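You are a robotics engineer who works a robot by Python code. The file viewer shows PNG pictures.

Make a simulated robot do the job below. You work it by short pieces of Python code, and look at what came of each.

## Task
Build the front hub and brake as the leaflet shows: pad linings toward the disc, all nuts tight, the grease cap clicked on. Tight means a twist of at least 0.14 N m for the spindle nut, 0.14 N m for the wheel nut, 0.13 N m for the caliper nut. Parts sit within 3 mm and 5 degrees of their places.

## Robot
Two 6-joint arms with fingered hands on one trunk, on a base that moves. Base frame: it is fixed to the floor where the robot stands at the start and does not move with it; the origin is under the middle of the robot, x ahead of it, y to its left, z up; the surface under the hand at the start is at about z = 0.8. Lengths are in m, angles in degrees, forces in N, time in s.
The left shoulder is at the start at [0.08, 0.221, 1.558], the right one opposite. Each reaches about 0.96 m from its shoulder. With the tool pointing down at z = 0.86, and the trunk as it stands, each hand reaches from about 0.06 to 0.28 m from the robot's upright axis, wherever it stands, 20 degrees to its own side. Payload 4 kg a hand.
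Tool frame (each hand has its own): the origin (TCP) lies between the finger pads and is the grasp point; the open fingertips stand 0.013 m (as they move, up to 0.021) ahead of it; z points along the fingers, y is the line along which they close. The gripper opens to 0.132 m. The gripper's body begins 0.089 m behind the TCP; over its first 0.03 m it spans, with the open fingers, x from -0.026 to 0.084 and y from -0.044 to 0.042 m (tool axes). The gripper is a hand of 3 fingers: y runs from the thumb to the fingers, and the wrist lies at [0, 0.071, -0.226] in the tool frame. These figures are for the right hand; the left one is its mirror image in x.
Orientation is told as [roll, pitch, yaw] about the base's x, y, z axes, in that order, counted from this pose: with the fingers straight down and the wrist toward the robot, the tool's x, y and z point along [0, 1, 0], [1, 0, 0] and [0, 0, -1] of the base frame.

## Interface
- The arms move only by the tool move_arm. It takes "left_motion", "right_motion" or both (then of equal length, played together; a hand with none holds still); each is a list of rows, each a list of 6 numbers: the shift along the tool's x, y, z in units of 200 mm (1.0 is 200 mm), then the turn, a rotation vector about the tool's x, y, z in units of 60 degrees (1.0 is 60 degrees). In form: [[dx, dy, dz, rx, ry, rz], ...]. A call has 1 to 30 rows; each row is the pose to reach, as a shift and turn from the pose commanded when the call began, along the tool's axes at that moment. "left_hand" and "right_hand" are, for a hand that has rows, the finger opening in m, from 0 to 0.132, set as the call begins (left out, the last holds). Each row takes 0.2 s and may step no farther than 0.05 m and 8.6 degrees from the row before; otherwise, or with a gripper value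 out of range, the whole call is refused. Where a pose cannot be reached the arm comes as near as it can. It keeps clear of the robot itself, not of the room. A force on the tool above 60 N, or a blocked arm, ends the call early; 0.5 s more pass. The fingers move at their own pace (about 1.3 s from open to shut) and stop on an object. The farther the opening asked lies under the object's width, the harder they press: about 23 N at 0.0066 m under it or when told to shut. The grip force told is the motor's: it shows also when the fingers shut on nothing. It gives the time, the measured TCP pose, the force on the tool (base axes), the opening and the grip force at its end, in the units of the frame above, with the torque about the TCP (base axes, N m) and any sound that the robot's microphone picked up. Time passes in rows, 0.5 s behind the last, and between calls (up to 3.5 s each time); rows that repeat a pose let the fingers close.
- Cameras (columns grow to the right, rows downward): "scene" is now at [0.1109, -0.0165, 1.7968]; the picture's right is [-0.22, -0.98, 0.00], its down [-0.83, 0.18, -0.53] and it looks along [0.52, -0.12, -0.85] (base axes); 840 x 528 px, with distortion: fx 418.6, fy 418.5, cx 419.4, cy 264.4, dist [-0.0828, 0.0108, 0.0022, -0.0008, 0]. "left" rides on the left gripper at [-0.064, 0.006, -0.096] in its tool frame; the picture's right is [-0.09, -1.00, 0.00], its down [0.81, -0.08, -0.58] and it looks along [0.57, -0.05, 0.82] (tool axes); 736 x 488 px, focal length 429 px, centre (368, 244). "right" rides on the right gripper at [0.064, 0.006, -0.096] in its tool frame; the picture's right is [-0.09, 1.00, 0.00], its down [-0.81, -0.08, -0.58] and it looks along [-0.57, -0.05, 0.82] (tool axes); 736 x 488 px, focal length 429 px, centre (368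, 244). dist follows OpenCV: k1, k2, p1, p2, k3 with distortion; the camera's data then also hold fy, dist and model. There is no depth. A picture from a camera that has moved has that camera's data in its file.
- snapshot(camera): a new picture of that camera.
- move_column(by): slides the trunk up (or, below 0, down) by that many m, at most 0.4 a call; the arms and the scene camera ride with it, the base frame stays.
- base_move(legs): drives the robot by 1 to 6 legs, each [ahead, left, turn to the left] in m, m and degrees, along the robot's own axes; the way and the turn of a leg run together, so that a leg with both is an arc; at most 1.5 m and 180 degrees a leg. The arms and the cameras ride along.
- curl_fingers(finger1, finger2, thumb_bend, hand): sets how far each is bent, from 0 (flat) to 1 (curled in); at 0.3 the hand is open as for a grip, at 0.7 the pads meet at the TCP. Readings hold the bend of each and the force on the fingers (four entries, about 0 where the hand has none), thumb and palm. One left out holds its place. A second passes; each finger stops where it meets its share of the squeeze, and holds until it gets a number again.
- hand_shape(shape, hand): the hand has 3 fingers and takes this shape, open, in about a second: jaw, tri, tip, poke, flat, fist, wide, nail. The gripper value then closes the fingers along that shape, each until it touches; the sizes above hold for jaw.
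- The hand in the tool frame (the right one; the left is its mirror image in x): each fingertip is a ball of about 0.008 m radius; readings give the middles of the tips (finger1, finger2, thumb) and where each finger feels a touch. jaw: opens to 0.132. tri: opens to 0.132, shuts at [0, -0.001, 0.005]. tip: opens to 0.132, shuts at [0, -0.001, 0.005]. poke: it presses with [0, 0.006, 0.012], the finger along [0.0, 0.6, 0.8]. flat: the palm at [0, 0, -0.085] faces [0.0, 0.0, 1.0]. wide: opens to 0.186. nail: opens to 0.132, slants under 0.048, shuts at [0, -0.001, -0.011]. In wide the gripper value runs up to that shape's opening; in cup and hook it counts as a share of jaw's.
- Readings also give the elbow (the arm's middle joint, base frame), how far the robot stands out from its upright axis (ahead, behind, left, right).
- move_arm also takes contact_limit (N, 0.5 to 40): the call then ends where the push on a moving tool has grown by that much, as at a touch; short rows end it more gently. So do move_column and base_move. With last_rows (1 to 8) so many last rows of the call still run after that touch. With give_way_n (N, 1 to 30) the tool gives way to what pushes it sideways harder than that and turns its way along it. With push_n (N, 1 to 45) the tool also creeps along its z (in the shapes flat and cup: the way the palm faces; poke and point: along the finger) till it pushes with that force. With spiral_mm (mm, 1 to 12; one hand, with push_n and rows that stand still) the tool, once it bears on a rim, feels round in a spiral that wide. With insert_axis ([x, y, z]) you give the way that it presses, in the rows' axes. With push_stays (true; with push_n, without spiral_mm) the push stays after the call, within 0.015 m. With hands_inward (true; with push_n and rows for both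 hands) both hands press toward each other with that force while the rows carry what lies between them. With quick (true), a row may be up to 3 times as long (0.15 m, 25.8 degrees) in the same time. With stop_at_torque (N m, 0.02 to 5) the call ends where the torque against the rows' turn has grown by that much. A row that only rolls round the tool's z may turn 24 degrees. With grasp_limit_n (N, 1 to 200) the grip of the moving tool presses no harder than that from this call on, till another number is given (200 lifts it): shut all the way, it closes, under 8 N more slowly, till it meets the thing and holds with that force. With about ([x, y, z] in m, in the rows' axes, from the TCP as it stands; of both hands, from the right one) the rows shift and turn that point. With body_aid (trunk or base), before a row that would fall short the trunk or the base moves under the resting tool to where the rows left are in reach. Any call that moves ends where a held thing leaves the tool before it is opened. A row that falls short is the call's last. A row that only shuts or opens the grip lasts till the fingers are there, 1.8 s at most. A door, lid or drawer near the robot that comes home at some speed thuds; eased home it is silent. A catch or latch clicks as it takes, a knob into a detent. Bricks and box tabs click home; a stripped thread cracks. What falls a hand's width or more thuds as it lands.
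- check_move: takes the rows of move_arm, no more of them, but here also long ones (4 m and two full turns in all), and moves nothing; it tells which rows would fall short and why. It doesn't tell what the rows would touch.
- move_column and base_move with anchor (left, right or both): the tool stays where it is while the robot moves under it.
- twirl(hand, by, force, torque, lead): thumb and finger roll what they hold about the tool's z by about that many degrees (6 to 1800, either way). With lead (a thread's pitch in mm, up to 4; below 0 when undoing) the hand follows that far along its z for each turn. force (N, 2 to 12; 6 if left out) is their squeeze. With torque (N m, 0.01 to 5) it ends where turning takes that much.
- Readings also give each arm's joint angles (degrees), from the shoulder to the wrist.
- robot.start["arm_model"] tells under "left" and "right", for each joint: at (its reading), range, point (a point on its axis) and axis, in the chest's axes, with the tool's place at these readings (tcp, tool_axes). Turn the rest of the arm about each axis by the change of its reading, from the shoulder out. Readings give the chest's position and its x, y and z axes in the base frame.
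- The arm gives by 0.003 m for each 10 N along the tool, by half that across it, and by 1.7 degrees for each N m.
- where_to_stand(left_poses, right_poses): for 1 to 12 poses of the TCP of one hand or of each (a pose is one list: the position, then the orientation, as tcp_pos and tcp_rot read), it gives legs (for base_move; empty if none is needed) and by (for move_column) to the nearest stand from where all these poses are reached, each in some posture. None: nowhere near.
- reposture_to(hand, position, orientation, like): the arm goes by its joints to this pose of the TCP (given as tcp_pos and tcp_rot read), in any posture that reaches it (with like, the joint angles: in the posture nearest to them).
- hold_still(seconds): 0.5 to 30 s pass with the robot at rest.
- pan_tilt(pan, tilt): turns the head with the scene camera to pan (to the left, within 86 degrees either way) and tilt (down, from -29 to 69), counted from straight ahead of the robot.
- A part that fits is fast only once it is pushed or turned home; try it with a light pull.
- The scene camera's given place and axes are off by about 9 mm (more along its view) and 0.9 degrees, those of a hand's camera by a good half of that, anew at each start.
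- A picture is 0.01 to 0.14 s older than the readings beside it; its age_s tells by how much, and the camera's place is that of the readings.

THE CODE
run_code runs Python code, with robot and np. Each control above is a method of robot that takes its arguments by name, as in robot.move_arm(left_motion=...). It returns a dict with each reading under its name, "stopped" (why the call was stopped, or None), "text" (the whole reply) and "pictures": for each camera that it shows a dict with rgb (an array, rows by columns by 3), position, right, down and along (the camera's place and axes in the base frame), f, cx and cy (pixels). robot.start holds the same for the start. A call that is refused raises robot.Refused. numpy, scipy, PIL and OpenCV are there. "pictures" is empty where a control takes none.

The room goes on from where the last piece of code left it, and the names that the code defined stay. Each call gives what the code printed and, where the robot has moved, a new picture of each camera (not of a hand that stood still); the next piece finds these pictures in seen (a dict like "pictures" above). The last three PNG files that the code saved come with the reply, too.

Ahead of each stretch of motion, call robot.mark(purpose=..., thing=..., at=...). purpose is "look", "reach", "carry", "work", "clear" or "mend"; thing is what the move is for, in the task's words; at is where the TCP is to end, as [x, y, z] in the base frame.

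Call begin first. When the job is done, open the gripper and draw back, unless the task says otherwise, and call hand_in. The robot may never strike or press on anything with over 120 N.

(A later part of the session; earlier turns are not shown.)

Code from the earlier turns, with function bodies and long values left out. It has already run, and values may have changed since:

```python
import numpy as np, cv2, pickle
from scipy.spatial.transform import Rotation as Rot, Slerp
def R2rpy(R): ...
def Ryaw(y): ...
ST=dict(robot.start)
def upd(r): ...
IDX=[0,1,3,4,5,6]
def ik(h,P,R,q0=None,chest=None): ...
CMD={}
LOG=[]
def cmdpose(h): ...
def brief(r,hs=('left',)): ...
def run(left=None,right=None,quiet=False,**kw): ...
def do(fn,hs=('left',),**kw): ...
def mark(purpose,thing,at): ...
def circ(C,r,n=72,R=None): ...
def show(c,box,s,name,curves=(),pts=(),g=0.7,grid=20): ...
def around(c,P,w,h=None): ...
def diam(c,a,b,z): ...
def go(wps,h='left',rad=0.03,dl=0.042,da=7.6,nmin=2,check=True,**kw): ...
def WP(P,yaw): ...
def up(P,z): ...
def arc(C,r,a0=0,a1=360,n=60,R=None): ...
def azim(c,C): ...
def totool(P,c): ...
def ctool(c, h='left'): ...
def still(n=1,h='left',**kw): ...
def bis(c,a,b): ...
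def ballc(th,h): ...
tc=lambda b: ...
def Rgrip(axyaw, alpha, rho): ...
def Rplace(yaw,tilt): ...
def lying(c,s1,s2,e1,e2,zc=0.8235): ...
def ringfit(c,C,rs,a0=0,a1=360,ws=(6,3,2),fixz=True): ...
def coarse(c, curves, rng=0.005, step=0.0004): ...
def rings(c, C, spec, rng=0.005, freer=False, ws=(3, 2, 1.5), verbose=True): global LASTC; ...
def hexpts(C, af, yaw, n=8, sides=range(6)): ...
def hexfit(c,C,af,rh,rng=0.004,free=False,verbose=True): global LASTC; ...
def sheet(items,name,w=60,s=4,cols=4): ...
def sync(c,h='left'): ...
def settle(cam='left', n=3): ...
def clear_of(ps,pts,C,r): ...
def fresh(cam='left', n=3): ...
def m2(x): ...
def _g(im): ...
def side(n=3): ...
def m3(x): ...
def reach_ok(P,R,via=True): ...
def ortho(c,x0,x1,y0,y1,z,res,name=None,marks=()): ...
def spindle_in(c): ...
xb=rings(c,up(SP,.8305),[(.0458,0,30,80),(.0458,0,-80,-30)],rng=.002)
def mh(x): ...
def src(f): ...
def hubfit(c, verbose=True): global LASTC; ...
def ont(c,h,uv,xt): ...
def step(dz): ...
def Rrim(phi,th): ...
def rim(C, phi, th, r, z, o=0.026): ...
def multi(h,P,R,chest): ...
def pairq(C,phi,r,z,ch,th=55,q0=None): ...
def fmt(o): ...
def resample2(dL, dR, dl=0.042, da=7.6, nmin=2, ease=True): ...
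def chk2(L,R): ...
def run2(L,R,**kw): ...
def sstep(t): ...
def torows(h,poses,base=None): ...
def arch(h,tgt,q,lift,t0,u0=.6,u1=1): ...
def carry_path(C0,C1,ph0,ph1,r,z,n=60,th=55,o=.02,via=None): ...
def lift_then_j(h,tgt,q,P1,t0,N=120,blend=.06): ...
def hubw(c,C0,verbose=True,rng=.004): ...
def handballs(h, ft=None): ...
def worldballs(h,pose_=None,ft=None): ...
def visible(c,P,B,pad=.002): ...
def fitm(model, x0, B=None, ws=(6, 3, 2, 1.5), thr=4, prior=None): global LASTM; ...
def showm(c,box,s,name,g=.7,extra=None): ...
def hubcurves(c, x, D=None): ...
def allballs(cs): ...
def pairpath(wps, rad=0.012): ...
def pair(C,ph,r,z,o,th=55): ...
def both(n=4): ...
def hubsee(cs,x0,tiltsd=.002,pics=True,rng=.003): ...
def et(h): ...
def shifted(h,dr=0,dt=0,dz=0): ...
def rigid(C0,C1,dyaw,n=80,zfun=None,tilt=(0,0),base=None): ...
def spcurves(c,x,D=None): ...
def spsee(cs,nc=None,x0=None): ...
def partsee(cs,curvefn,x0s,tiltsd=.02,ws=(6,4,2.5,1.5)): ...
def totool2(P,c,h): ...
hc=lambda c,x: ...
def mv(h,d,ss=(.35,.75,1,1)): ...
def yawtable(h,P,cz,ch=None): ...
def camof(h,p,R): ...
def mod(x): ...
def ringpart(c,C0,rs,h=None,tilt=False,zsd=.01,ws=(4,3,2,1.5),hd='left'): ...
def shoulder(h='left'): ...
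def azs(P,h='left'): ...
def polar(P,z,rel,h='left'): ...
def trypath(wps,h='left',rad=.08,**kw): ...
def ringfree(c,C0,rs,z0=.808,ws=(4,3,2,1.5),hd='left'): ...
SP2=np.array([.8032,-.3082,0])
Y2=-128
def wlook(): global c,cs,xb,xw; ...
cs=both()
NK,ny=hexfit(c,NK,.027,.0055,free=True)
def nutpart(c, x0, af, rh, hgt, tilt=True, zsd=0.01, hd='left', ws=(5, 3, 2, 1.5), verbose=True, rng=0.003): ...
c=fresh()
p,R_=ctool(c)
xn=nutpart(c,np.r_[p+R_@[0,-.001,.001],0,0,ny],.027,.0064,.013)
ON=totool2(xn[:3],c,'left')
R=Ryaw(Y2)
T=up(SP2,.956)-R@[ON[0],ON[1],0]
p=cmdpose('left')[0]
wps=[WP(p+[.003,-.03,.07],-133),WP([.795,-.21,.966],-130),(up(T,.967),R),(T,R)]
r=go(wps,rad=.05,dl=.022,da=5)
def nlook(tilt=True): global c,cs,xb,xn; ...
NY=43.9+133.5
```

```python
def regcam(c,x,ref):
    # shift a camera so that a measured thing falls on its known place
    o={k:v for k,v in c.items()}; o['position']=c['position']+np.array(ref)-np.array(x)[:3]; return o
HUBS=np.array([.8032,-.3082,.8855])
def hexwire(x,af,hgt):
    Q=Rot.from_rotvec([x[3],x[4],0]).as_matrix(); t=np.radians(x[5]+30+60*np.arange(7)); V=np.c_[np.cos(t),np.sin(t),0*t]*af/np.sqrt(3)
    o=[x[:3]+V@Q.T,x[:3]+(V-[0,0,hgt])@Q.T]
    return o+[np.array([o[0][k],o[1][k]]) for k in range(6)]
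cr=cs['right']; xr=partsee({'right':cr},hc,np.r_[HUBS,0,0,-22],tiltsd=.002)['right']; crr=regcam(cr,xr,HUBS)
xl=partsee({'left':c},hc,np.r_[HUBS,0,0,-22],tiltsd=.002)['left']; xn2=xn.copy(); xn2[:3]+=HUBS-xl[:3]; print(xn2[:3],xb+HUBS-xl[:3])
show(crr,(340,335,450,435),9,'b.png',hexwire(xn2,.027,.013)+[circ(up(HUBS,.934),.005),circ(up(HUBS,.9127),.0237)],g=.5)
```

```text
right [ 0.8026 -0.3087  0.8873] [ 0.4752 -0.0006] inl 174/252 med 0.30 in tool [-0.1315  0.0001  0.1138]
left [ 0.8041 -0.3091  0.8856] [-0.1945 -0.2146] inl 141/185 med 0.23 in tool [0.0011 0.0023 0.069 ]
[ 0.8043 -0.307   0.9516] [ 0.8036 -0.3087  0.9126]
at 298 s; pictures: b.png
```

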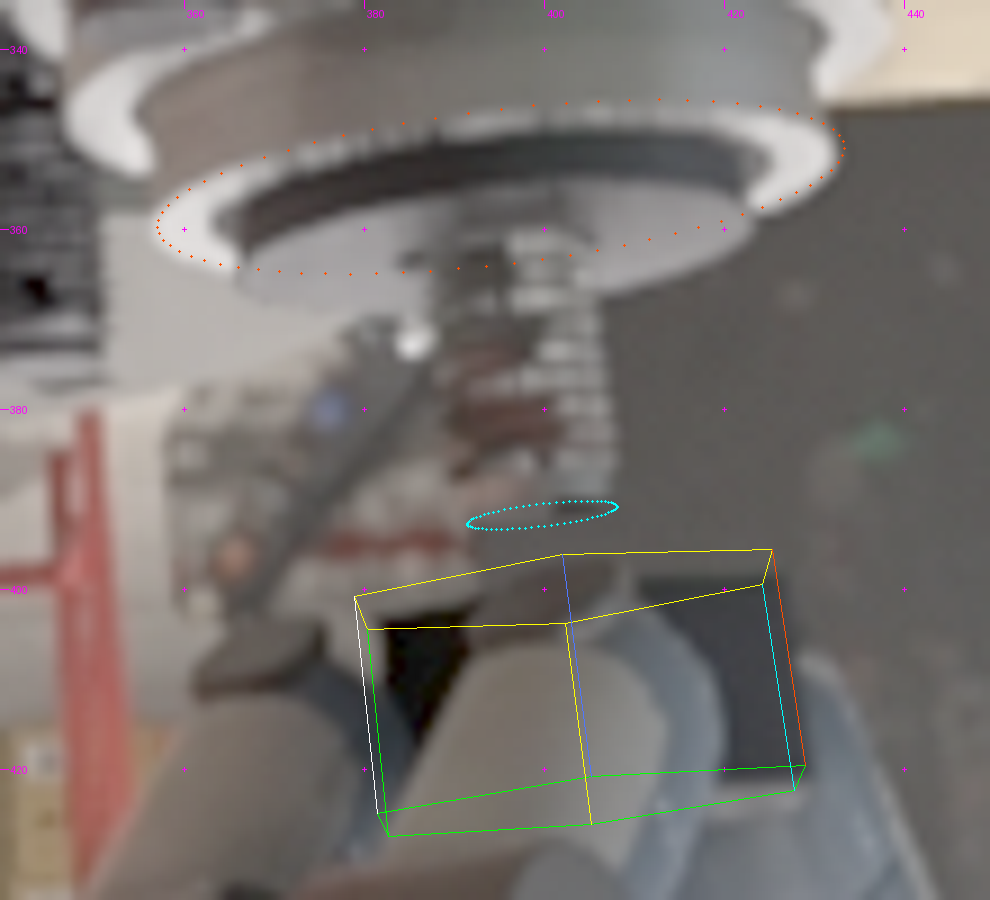

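```python
p,R=cmdpose('left'); d=np.array([.0004,-.0025,-.003])
r=run(left=[(p+d*s,R) for s in(.5,1,1)])
ON=np.array([-.001,.001,.0007]); NAF=.0264; NH=.0135
def nlook(tilt=True):
    global cs,c,xn,xb,xl
    cs=both(); c=cs['left']; sync(c); p,R_=ctool(c); yy=R2rpy(R_)[2]
    xn=nutpart(c,np.r_[p+R_@ON,0,0,yy+NY],NAF,.0063,NH,tilt,zsd=.001); Ln=[P for _,P in LASTM]
    xl=partsee({'left':c},hc,np.r_[HUBS,0,0,-22],tiltsd=.002)['left']; print('off',xl[:2]-xn[:2],'nut bottom',xn[2]-NH+HUBS[2]-xl[2])
    cr=cs['right']; xr=partsee({'right':cr},hc,np.r_[HUBS,0,0,-22],tiltsd=.002)['right']; crr=regcam(cr,xr,HUBS); xn2=xn.copy(); xn2[:3]+=HUBS-xl[:3]
    show(c,(270,110,450,300),5.5,'a.png',[circ(up(xl,.934),.005),np.vstack(Ln)],g=.6)
    show(crr,(340,335,450,435),9,'b.png',hexwire(xn2,NAF,NH)+[circ(up(HUBS,.934),.005),circ(up(HUBS,.9127),.0237)],g=.5)
nlook()
```

```text
t=299.8 stopped=None
 left pos [0.8048, -0.3088, 0.9518] rot [-0.5, -0.2, -128.4] F [-0.6, 0.4, -0.3] T [-0.03, -0.03, 0.01] open 0.0237 grip 9.2
 left_touch: [[-0.009, 0.0136, 0.0041], [0.0052, 0.0134, 0.0051], [0.0005, -0.0133, 0.0045]]
 left joints allow a turn about the tool's z of: [90.0, -10.0]
nut [ 0.8027 -0.3101  0.9502] [-0.0659 -1.6118] 48.5 inl 85/97 med 0.22 in tool [-0.0004  0.001   0.0014]
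left [ 0.8024 -0.3085  0.8843] [-0.265 -0.066] inl 143/184 med 0.23 in tool [-0.001  -0.0005  0.0673]
off [-0.0003  0.0017] nut bottom 0.9378694020305292
right [ 0.8022 -0.3088  0.8874] [0.4597 0.0249] inl 184/262 med 0.32 in tool [-0.1315  0.0004  0.1136]
at 300 s; pictures: scene, left, a.png, b.png
```

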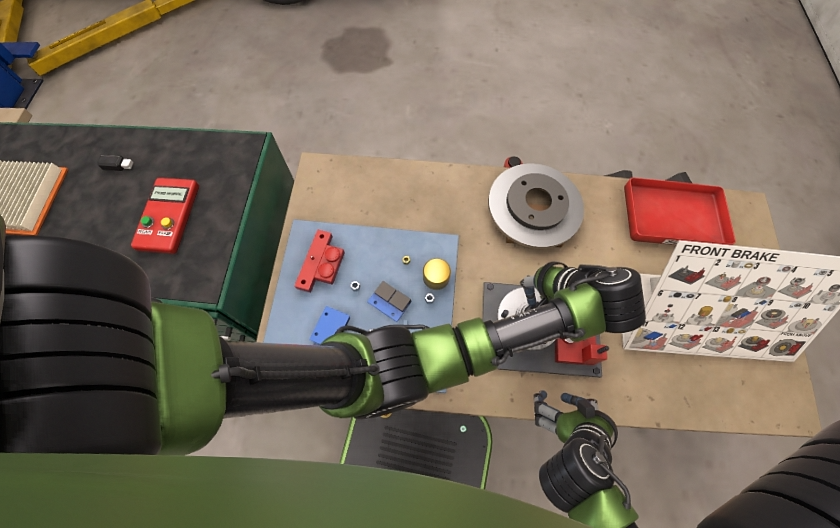

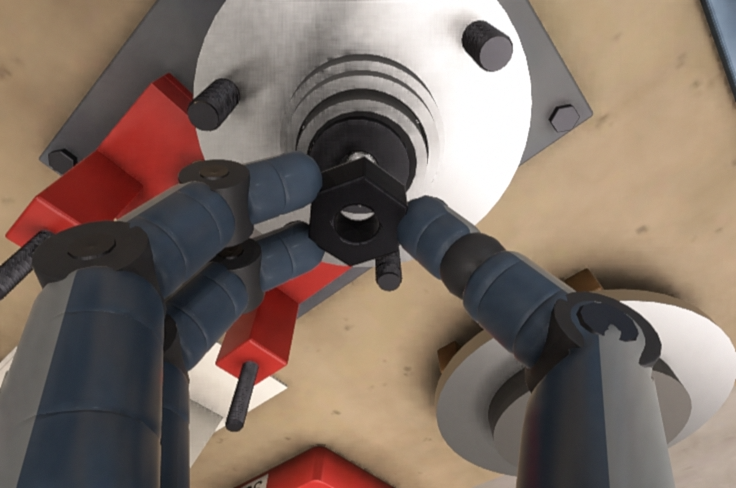

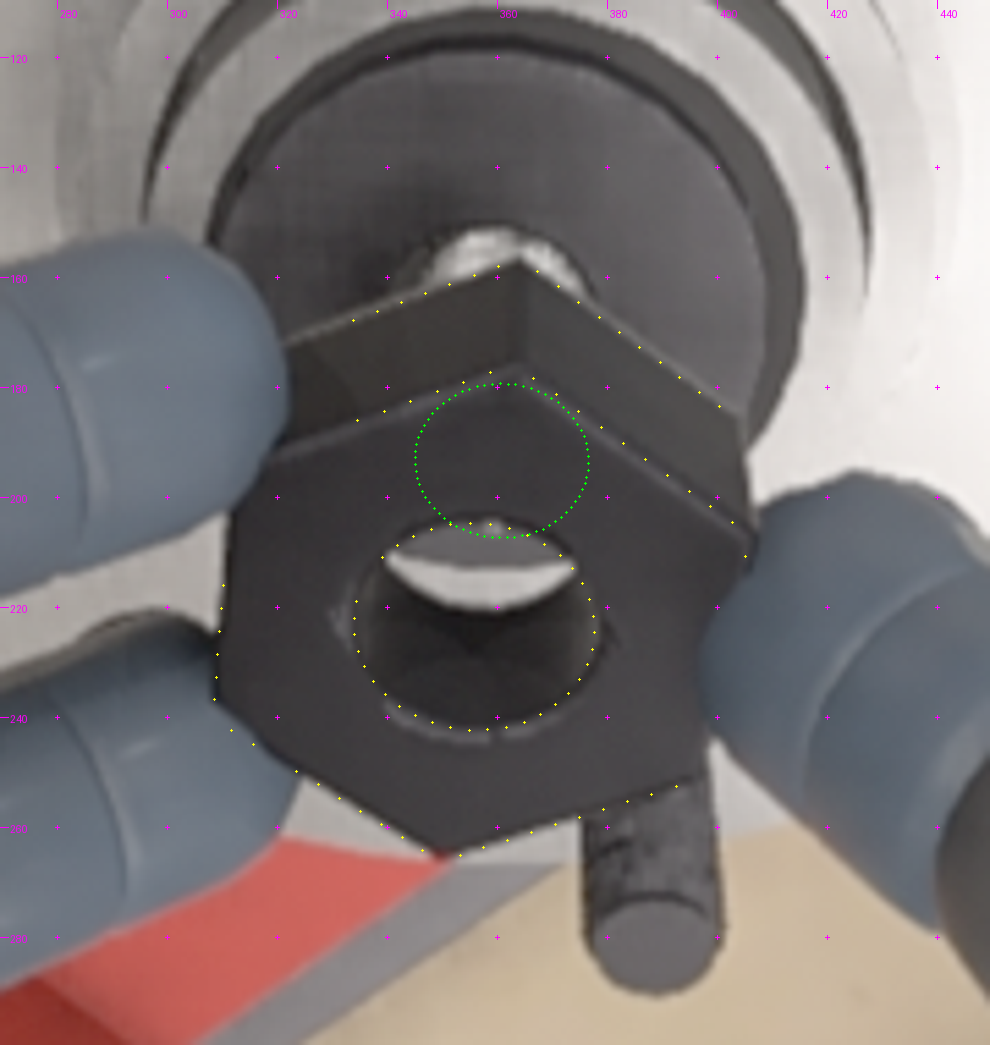

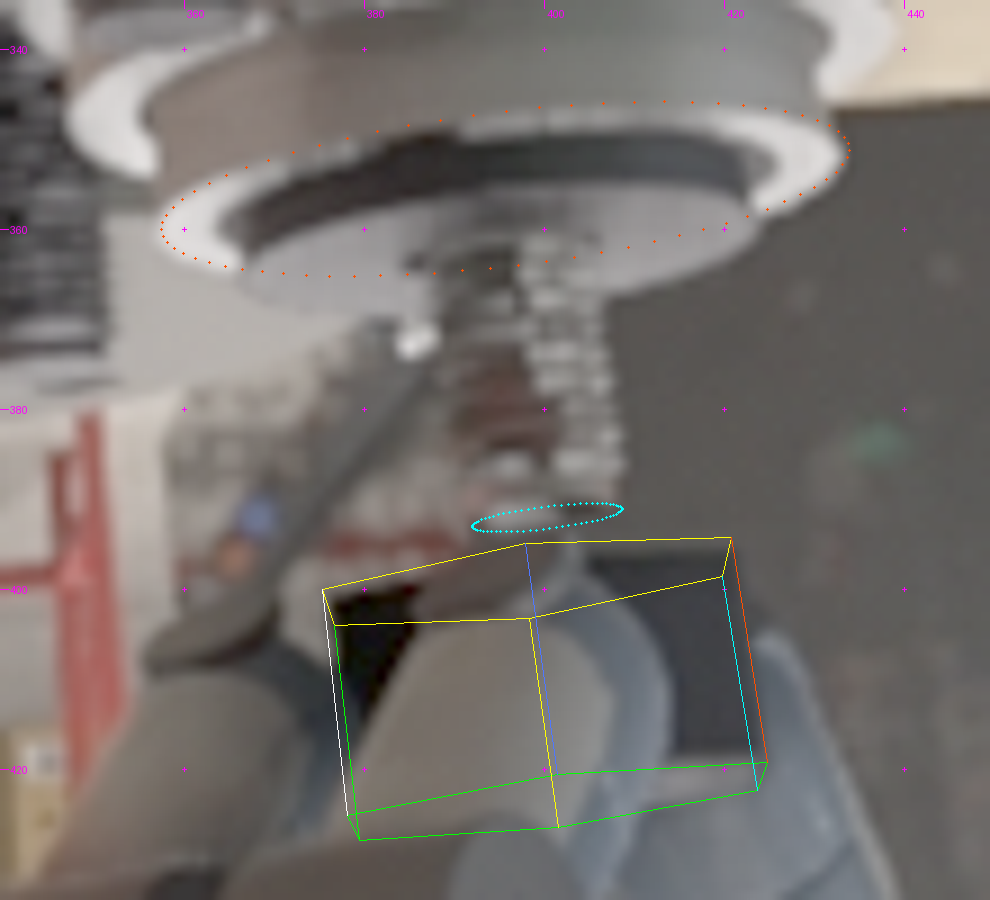

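```python
mark('work','spindle nut',up(SP2,.931))
p,R=cmdpose('left'); d=np.array([-.0002,.0011,0])
r=go([(p+d+[0,0,-.001],R),(up(p+d,.9305),R)],dl=.003,rad=.001,contact_limit=2.5)
nlook()
```

```text
t=301.8 stopped=stopped in row 7 (left hand): the force on the tool changed by as much as was asked; the commanded pose now lies on the row's line, as far along as the tool got
 left pos [0.8048, -0.3089, 0.939] rot [-0.5, -0.2, -128.4] F [-1.7, 0.1, -0.6] T [0.03, -0.01, 0.0] open 0.0223 grip 10.1
 left_touch: [[-0.0091, 0.0144, 0.004], [0.0065, 0.014, 0.0056], [0.0005, -0.0134, 0.0045]]
 left joints allow a turn about the tool's z of: [90.0, -10.0]
 stopped in row 7 (left hand): the force on the tool changed by as much as was asked; the commanded pose now lies on the row's line, as far along as the tool got
nut [ 0.8021 -0.3076  0.9399] [ 0.8905 -0.2146] 48.5 inl 85/100 med 0.20 in tool [-0.0019  0.0011 -0.0006]
left [ 0.803  -0.308   0.8858] [-0.2053 -0.152 ] inl 134/174 med 0.23 in tool [-0.0003  0.0006  0.0534]
off [ 0.0009 -0.0003] nut bottom 0.9260963224751176
right [ 0.8029 -0.3087  0.8871] [0.436  0.0068] inl 172/262 med 0.33 in tool [-0.132   0.0002  0.1141]
at 302 s; pictures: scene, left, a.png, b.png
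```

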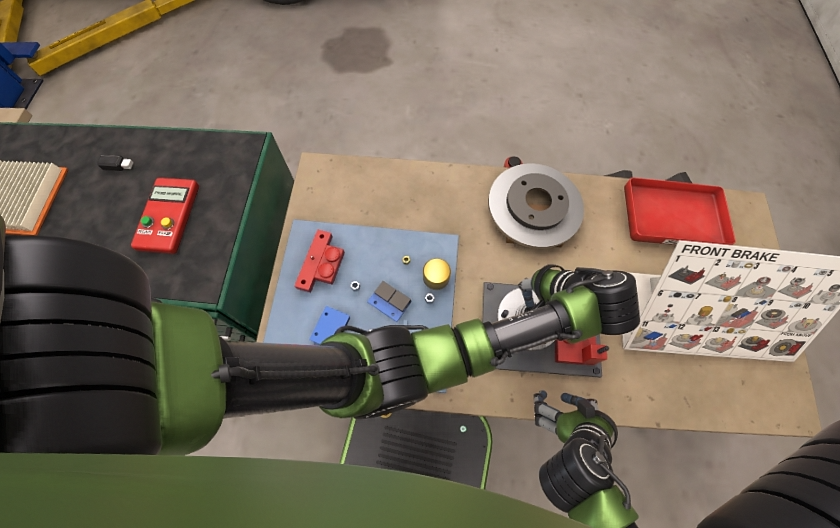

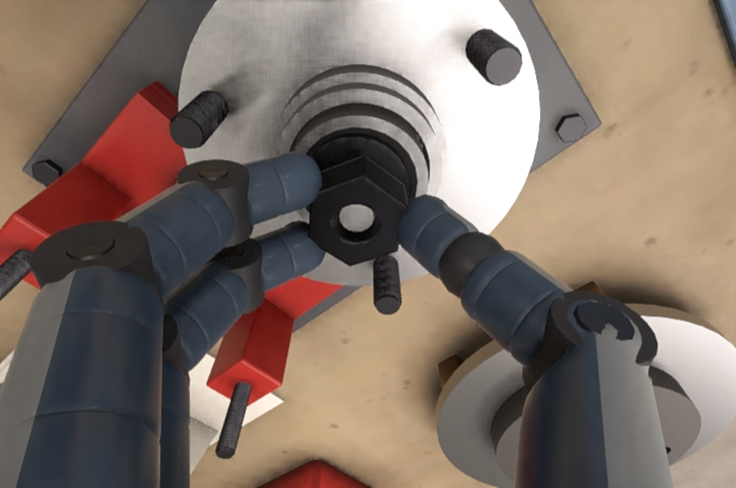

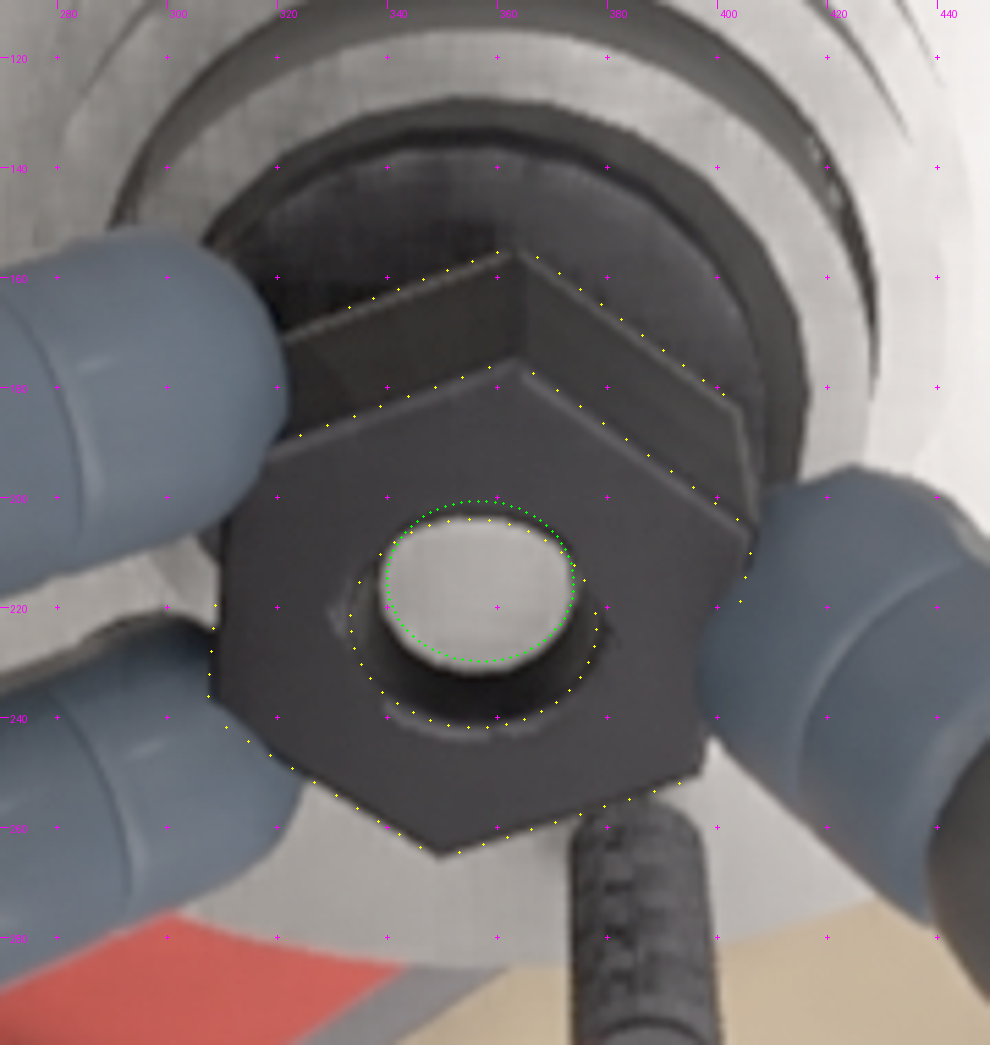

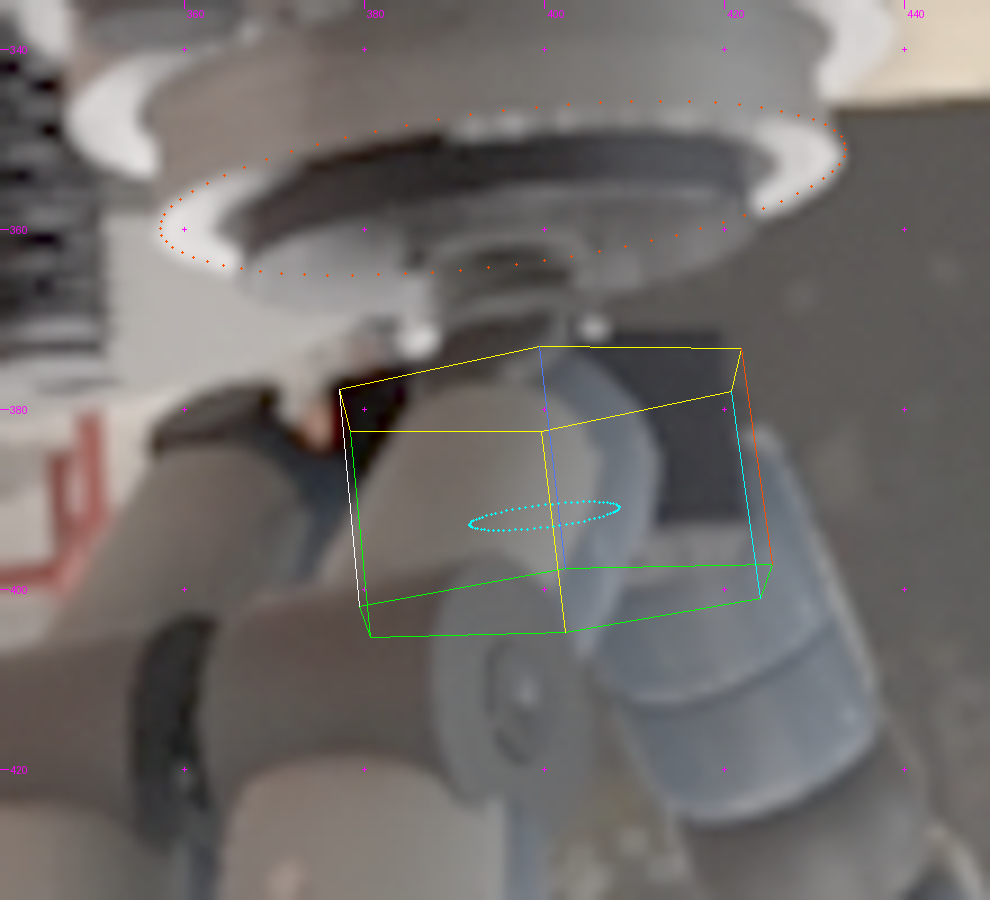

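```python
p,R=cmdpose('left')
r=run(left=[(p+[-.0004,0,0],R)]*7,push_n=2.5)
def tipsee(c):
    # spindle tip, and nut top found on the same axis
    xt=rings(c,up(HUBS,.934),[(.0052,0,70,290)],rng=.002,verbose=False); return xt
def nside(nm='b.png'):
    cr=fresh('right',4); xr=partsee({'right':cr},hc,np.r_[HUBS,0,0,-22],tiltsd=.002)['right']; crr=regcam(cr,xr,HUBS+[0,0,-.0006])
    show(crr,(340,335,450,425),9,nm,[circ(up(HUBS,z),r_) for z,r_ in((.934,.005),(.9127,.0237),(.916,.018))],g=.5); return crr
settle(); c=fresh(); sync(c); print(ctool(c)[0]); show(c,(270,110,450,300),5.5,'a.png',[],g=.6); _=nside()
```

```text
t=303.4 stopped=None
 left pos [0.8046, -0.3088, 0.9386] rot [-0.5, -0.2, -128.4] F [1.5, -0.3, 0.7] T [0.02, -0.01, 0.03] open 0.0233 grip 12.5
 left_mean force: [1.19, -0.2, 1.98]
 left_touch: [[-0.0085, 0.0136, 0.0035], [0.007, 0.0143, 0.0039], [-0.0006, -0.0131, 0.0035]]
 right_mean force: [-0.26, -0.29, -0.16]
 left joints allow a turn about the tool's z of: [90.0, -10.0]
[ 0.804  -0.3079  0.9388]
right [ 0.8025 -0.3087  0.8873] [0.4614 0.0125] inl 178/254 med 0.31 in tool [-0.1315  0.0003  0.1137]
at 303 s; pictures: scene, a.png, b.png
```

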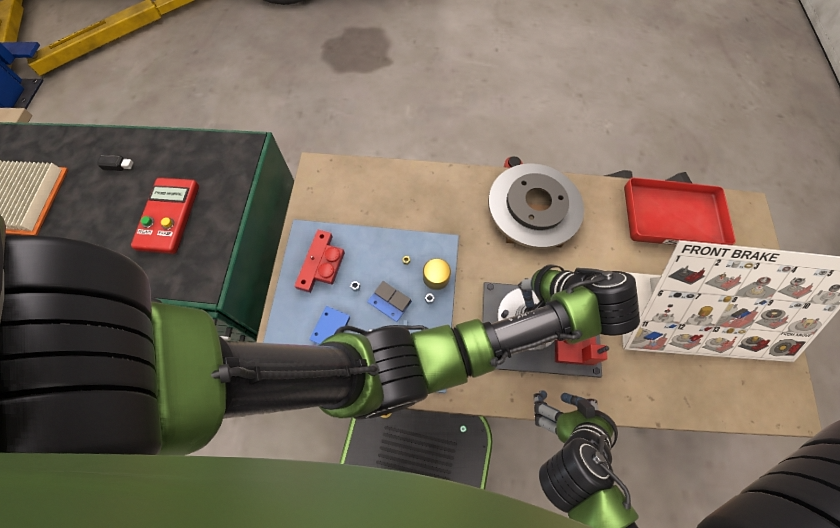

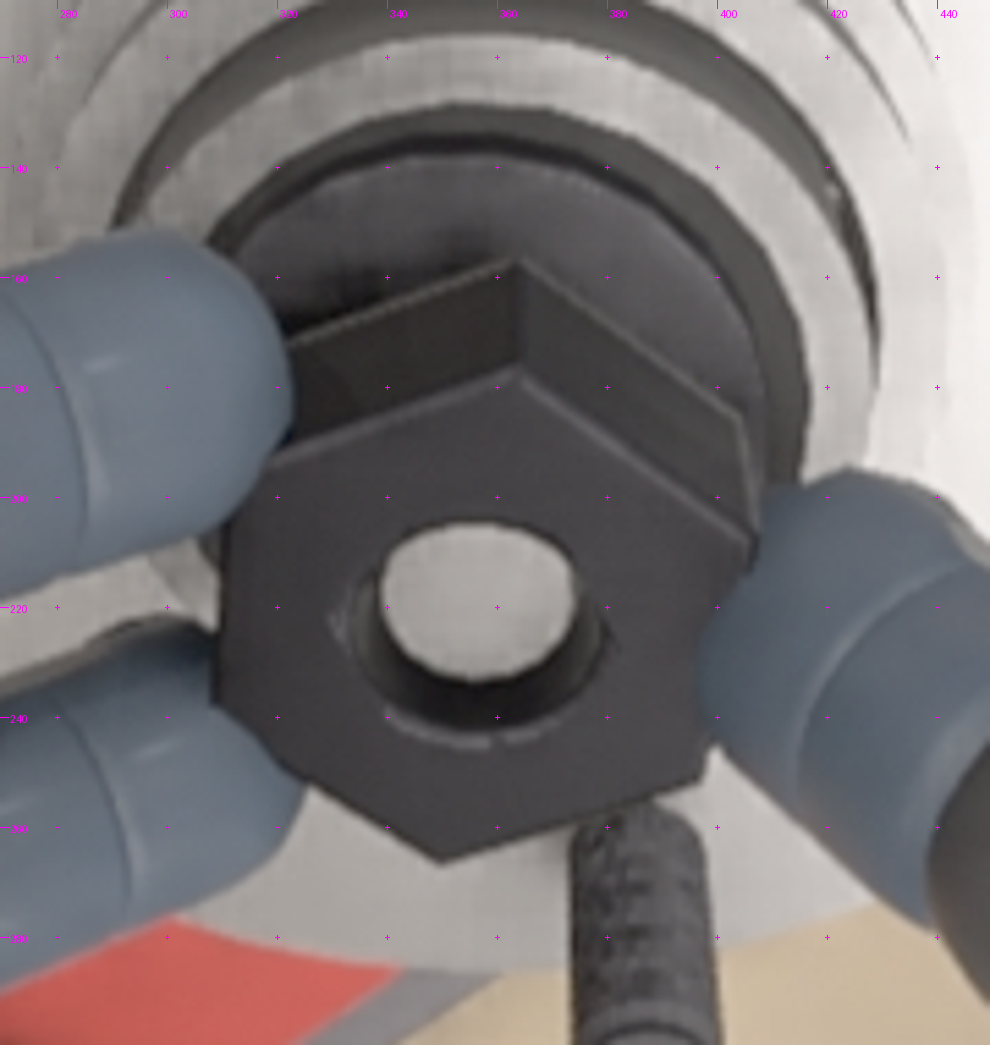

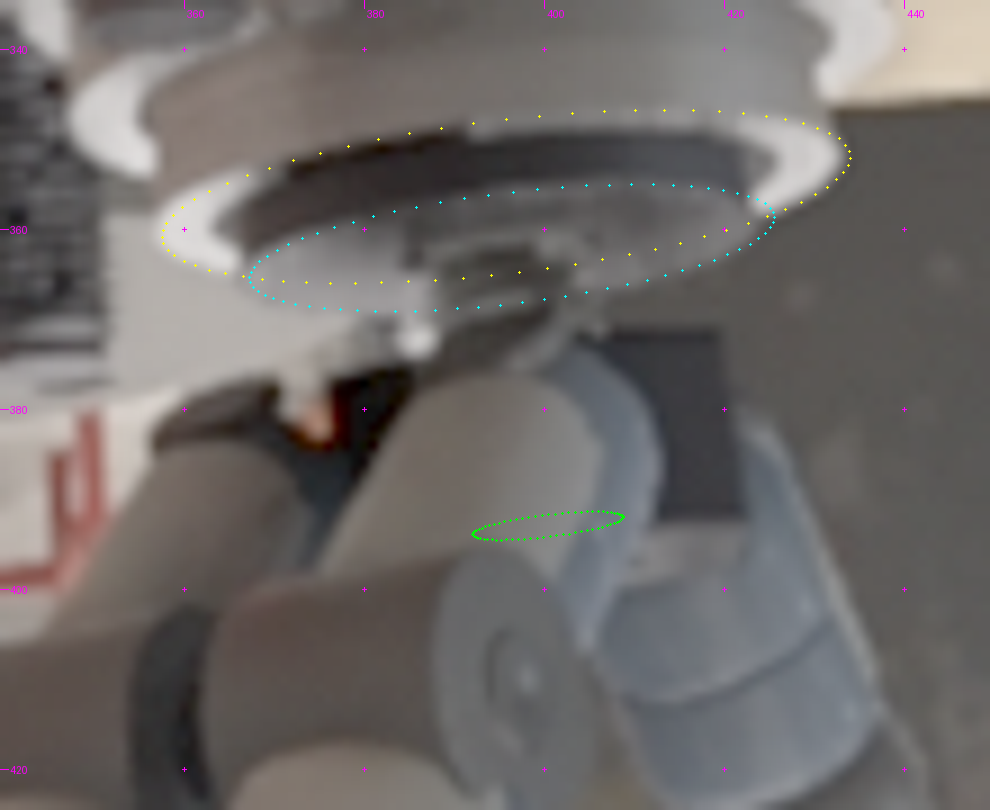

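```python
r=do('twirl',hand='left',by=360,lead=3.5,torque=0.2,force=8); CMD['left']=None
print(r['text'][:1500]); print(r['left_fingertips'],r['left_joint angles'])
settle(); c=fresh(); sync(c); print(ctool(c)[0]); show(c,(270,110,450,300),5.5,'a.png',[],g=.6); _=nside()
```

```text
t=356.6 stopped=None
 left pos [0.8029, -0.3091, 0.9342] rot [-0.3, -0.4, 177.6] F [-0.4, -0.6, -0.1] T [-0.02, -0.01, -0.02] open 0.0340 grip 0.1
 left_mean force: [-0.12, 0.09, -0.34]
 right_mean force: [0.04, -0.12, 0.17]
 fingers rolled: 360.0
 strokes: 7
time: 356.6
left_tcp_pos: [0.8029, -0.3091, 0.9342]
left_tcp_rot: [-0.3, -0.4, 177.6]
left_force: [-0.4, -0.6, -0.1]
left_mean force: [-0.12, 0.09, -0.34]
left_ft_torque: [-0.02, -0.01, -0.02]
left_opening: 0.034
left_grip_force: 0.1
left_shape: tip
left_bend: [0.6, 0.6, 0.6]
left_finger forces: [0.0, 0.1, 0.0, 0.0, 0.0, 0.0]
left_fingertips: [[-0.0116, 0.0242, 0.0048], [0.0121, 0.0251, 0.0048], [0.0007, -0.0259, 0.0042]]
left_joint angles: [-59.5, 10.7, 0.0, 86.4, -33.6, -75.7, -120.8]
left_elbow: [0.5593, -0.0096, 1.1542]
right_tcp_pos: [0.6414, -0.3669, 0.924]
right_tcp_rot: [-28.3, -3.2, 109.8]
right_force: [-0.2, -0.9, 0.1]
right_mean force: [0.04, -0.12, 0.17]
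right_ft_torque: [-0.03, 0.0, 0.03]
right_opening: 0.0282
right_grip_force: 0.0
right_shape: jaw
right_bend: [0.62, 0.62, 0.61]
right_finger forces: [0.0, 0.0, 0.0, 0.1, 0.1, 0.1]
right_fingertips: [[0.0125, 0.0208, 0.0048], [-0.0115, 0.0222, 0.0041], [0.0002, -0.0228, 0.0047]]
right_joint angles: [-38.9, -56.1, 0.0, 126.8, -48.0, -68.3, -42.0]
right_elbow: [0.2812, -0.5408, 1.2766]
trunk travel left (down, up): [-0.769, 0.071]
robot x, y, heading: [0.4253, -0.1381, 0.1]
stands out: [0.446, 0.29, 0.317, 0.484]
chest position: [0.4262, -0.1399, 1.5161]
chest axes: [[1.0, 0.0015, -0.0004], [-0.0015, 1.0, 0.0013], [0.0004, -0.0013, 1.0]]
head pan, tilt: [12.0, 67.9]
fingers rolled: 360.0
strokes: 7
[[-0.0116, 0.0242, 0.0048], [0.0121, 0.0251, 0.0048], [0.0007, -0.0259, 0.0042]] [-59.5, 10.7, 0.0, 86.4, -33.6, -75.7, -120.8]
[ 0.8042 -0.3097  0.9343]
right [ 0.8028 -0.3086  0.8872] [0.4485 0.0056] inl 174/249 med 0.34 in tool [-0.132   0.0001  0.1141]
at 357 s; pictures: scene, left, a.png, b.png
```

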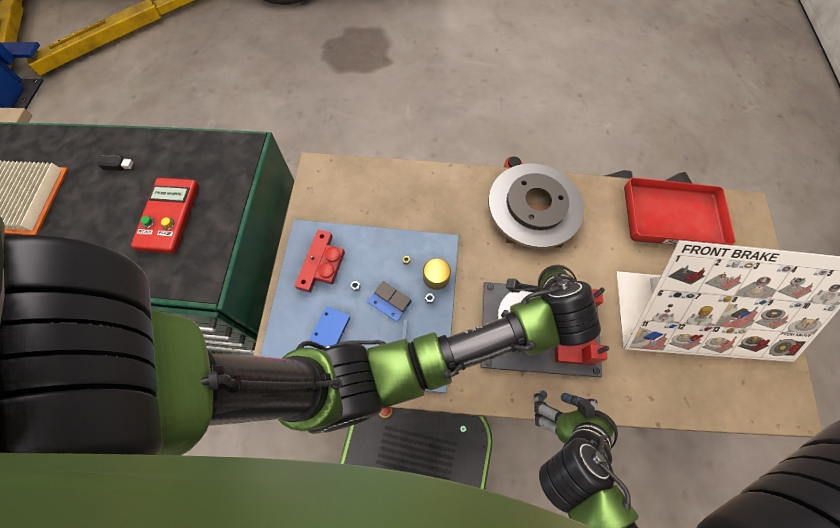

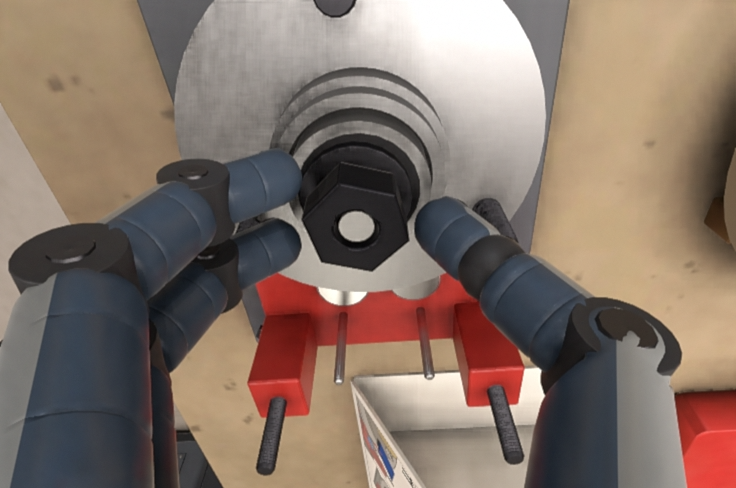

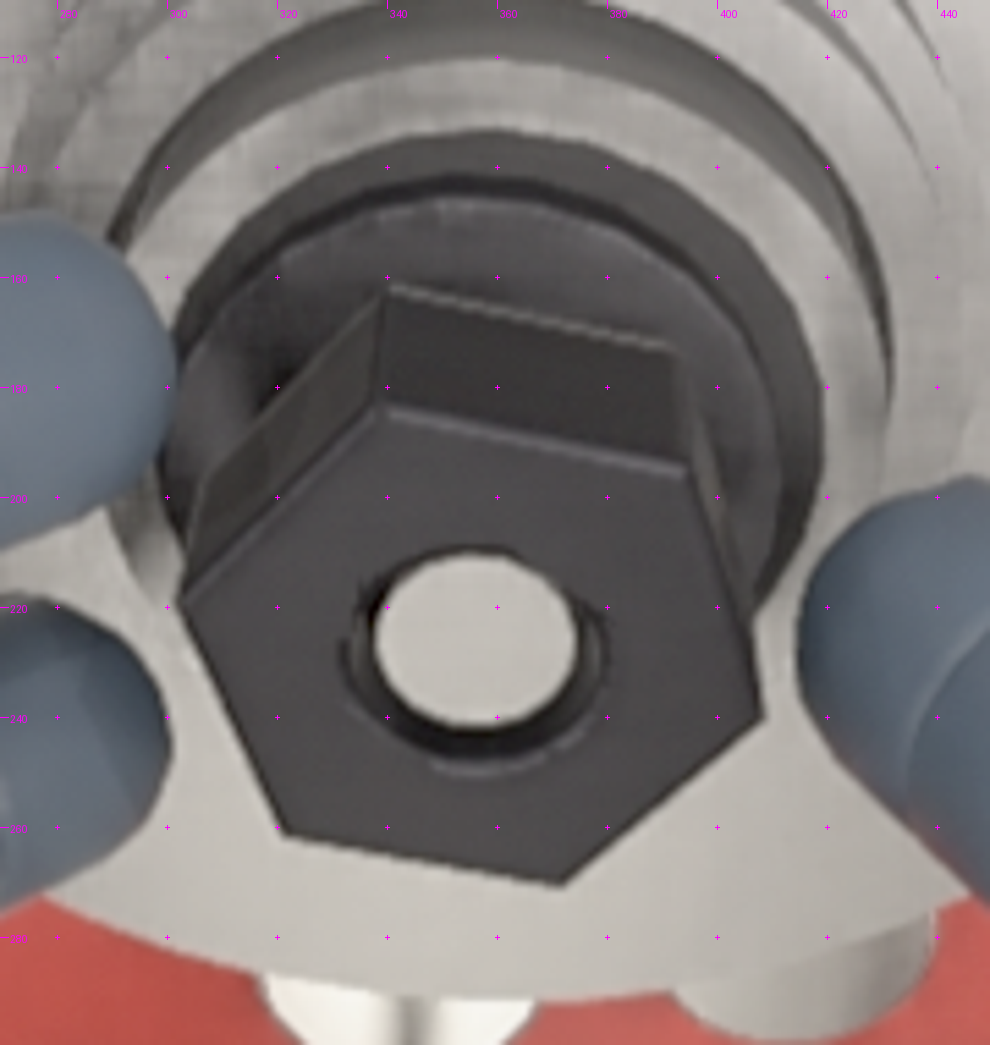

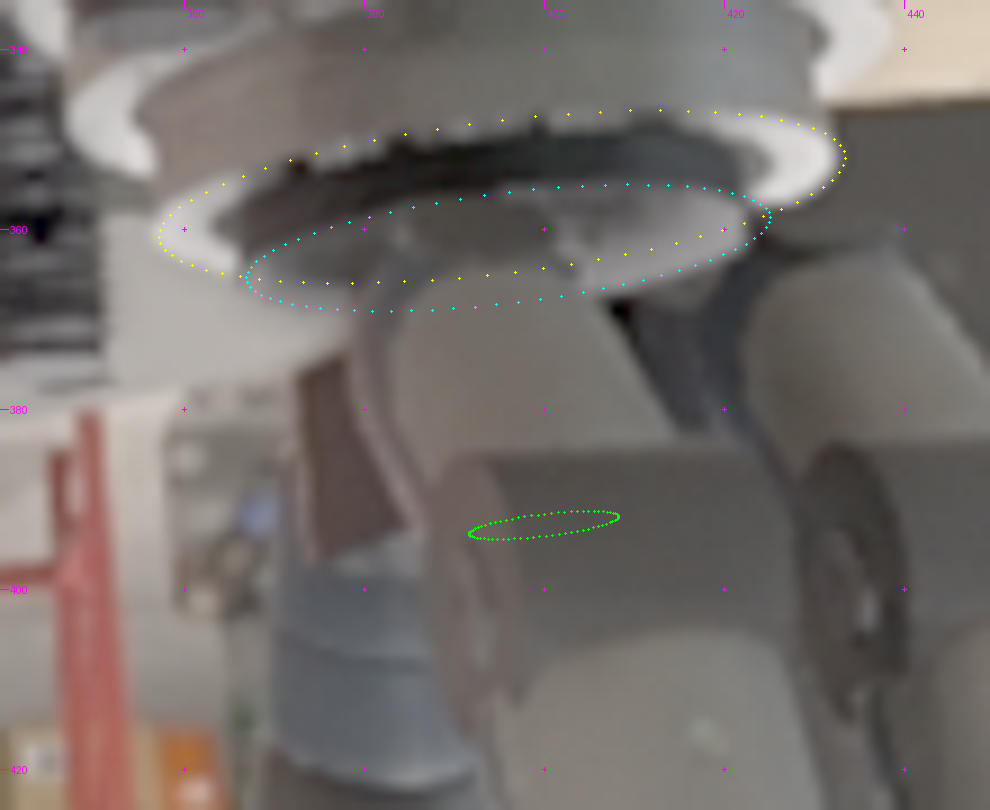

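```python
chn=(np.array(ST['chest position']),np.array(ST['chest axes']).T)
def yawrange(h,P,ch,y0,q0,mmin=3,emin=14):
    out=[]
    for sg in(-1,1):
        q=np.array(q0); y=y0; ok=y0
        q=ik(h,P,Ryaw(y0),q,ch)[0]
        while abs(y-y0)<360:
            y+=sg*5; q2,e,m=ik(h,P,Ryaw(y),q,ch)
            if e>.5 or m<mmin or np.abs(q2-q).max()>25 or q2[3]<emin: break
            q=q2; ok=y
        out.append((ok,np.round(q[IDX]).astype(int).tolist()))
    return out
for dz in(0,.02,.04,.06,.07):
    print(dz,yawrange('left',up(HUBS,.931),(chn[0]+[0,0,dz],chn[1]),-182.4,ST['left_joint angles']))
xt=tipsee(c); p,R_=ctool(c)
def nutonaxis(c,C,z0,yaw0,af,rh,hgt,hd='left'):
    # nut on a known axis: height of its top and its angle
    B=allballs({hd:c}); best=None
    def mod(x): Cn=up(C,x[0])+[x[3],x[4],0]; return [(c,P) for P in hexpts(Cn,x[2],x[1],10)]
    for y in (np.arange(0,60,10) if yaw0 is None else [yaw0]):
        for dz in(-.002,0,.002):
            x,q=fitm(mod,[z0+dz,y,af,0,0],B,ws=(5,3,2,1.5),prior=[.01,30,.001,.0001,.0001]); n=int(q.split()[1].split('/')[0])
            if best is None or n>best[0]: best=(n,x,q)
    x=best[1]; x[1]%=60; print('nut top z %.4f flat %.1f af %.4f'%tuple(x[:3]),best[2]); return x
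print(xt,totool(xt,c)); xz=nutonaxis(c,xt,.936,None,NAF,.0063,NH)
```

```text
0 [(-222.4, [-54, 6, 91, -8, -59, -167]), (-117.4, [-59, 23, 68, -36, -111, -65])]
0.02 [(-222.4, [-54, 6, 88, -9, -55, -166]), (-107.4, [-59, 26, 61, -31, -112, -54])]
0.04 [(-222.4, [-54, 7, 84, -9, -52, -165]), (-97.4, [-58, 29, 53, -26, -112, -43])]
0.06 [(-222.4, [-54, 7, 81, -10, -49, -165]), (-77.4, [-55, 33, 41, -15, -112, -23])]
0.07 [(-222.4, [-54, 7, 78, -10, -47, -164]), (117.6, [-51, 7, 78, 11, -47, 164])]
[ 0.8034 -0.3094  0.934 ] [-0.0003  0.0009  0.0003]
nut top z 0.9358 flat 19.7 af 0.0269 inl 53/59 med 0.16
at 357 s; pictures: none, as the robot has not moved
```

```python
r=do('move_column',hs=('left','right'),by=0.05,anchor='both'); CMD.clear()
settle(); c=fresh(); sync(c); xt=tipsee(c); print(xt,totool(xt,c),R2rpy(ctool(c)[1]))
def rollrows(a,step=22):
    n=int(np.ceil(abs(a)/step)); w=np.ones(n+1); w[0]=.55; w[-1]=.45
    if n==1: w=np.ones(1)
    return [[0,0,0,0,0,float(a*s/60)] for s in np.cumsum(w)/w.sum()]
def rawrun(rows,h='left',quiet=True,**kw):
    p,R=cmdpose(h); r=robot.move_arm(**{h+'_motion':rows},**kw); upd(r); LOG.append(r); e=np.array(rows[-1])
    CMD[h]=None if r['stopped'] else (p+R@e[:3]*.2,R@Rot.from_rotvec(np.radians(e[3:]*60)).as_matrix())
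    if not quiet: brief(r,[h])
    return r
def short(r,h='left'):
    print('t=%.1f'%r['time'],r[h+'_tcp_pos'],r[h+'_tcp_rot'],'F',r[h+'_force'],'T',r[h+'_ft_torque'],'o %.4f g %.1f'%(r[h+'_opening'],r[h+'_grip_force']),r['stopped'] or '',r.get('heard',''))
p,R=cmdpose('left'); y0=R2rpy(R)[2]; y0=y0-360 if y0>0 else y0
mark('work','spindle nut',up(xt,.931))
r=run(left=[(up(xt,.9345),Ryaw(y0))],left_hand=0.038,quiet=True); short(r)
rows=rollrows(-(-100.3-y0)); print(robot.check_move(left_motion=rows+[[0,0,0,0,0,rows[-1][5]+k*20/60] for k in range(1,7)])['text'][:100])
r=rawrun(rows); short(r)
settle(); c=fresh(); xt=tipsee(c); print(xt,totool(xt,c)); xz=nutonaxis(c,xt,.936,19.7,.0269,.0063,NH)
```

```text
t=358.0 stopped=None
 left pos [0.8047, -0.3083, 0.9324] rot [-0.4, -0.4, 177.6] F [-0.8, 0.4, 0.1] T [-0.03, 0.0, 0.02] open 0.0345 grip 0.0
 right pos [0.6413, -0.3671, 0.9236] rot [-28.3, -3.2, 109.8] F [0.1, 0.0, -0.2] T [0.0, 0.0, -0.02] open 0.0282 grip 0.0
[ 0.8038 -0.309   0.934 ] [-0.0007  0.0014 -0.0015] [ -0.3452  -0.5434 177.6535]
t=358.5 [0.8017, -0.3073, 0.9352] [-0.1, 0.2, 177.6] F [0.3, -0.5, 0.2] T [0.0, -0.01, -0.05] o 0.0383 g 0.0  
every row is in reach
left fingertips at the last pose, as now bent (base frame): [[0.791, -0.282, 0
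t=360.0 [0.8017, -0.3072, 0.9356] [0.6, 0.1, -100.0] F [-0.1, -0.3, 0.8] T [0.0, 0.0, -0.01] o 0.0383 g 0.2  
[ 0.804  -0.3078  0.934 ] [ 0.0008 -0.0001  0.0017]
nut top z 0.9360 flat 19.9 af 0.0267 inl 56/60 med 0.15
at 360 s; pictures: scene, left
```

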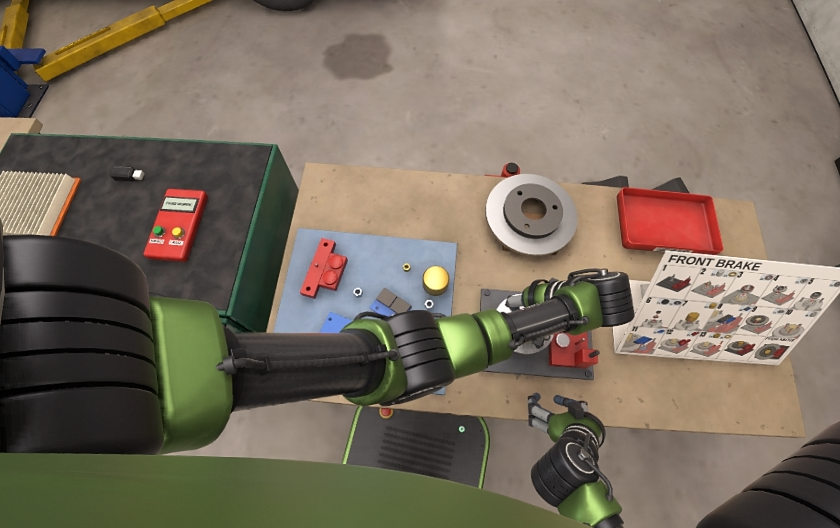

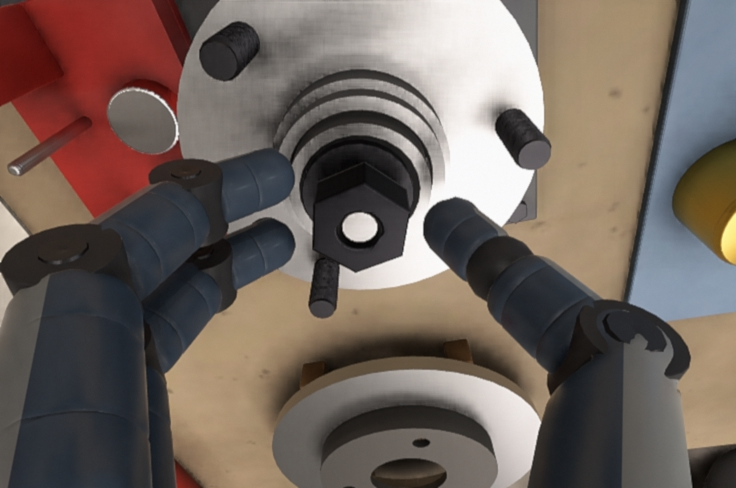

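```python
def turnstroke(a=120,tq=.12,gl=14,step=20,h='left',pre=3,dz=0):
    rows=[[0,0,dz/.2,0,0,0]]*pre+[[0,0,dz/.2]+x[3:] for x in rollrows(a,step)]
    r=rawrun(rows,h,**{h+'_hand':0.0},grasp_limit_n=gl,stop_at_torque=tq); short(r,h); return r
def backstroke(a=120,o=.038,h='left',pre=2,step=23):
    rows=[[0,0,0,0,0,0]]*pre+rollrows(-a,step)
    r=rawrun(rows,h,**{h+'_hand':o}); short(r,h); return r
r=turnstroke(dz=.0008); print(r.get('left_touch'))
settle(); c=fresh(); xt=tipsee(c); print(xt,totool(xt,c)); xz=nutonaxis(c,xt,.9353,19.7,.0269,.0063,NH)
```

```text
t=363.7 [0.8013, -0.3069, 0.9338] [-0.2, 0.3, 139.9] F [0.5, 1.5, -0.6] T [0.0, 0.04, 0.01] o 0.0227 g 9.5  
[[-0.0067, 0.013, 0.0037], [0.0092, 0.0123, 0.006], [-0.0002, -0.0136, 0.0026]]
[ 0.8038 -0.3086  0.934 ] [ 0.0003 -0.0004 -0.0003]
nut top z 0.9354 flat 23.4 af 0.0267 inl 43/48 med 0.20
at 364 s; pictures: scene, left
```

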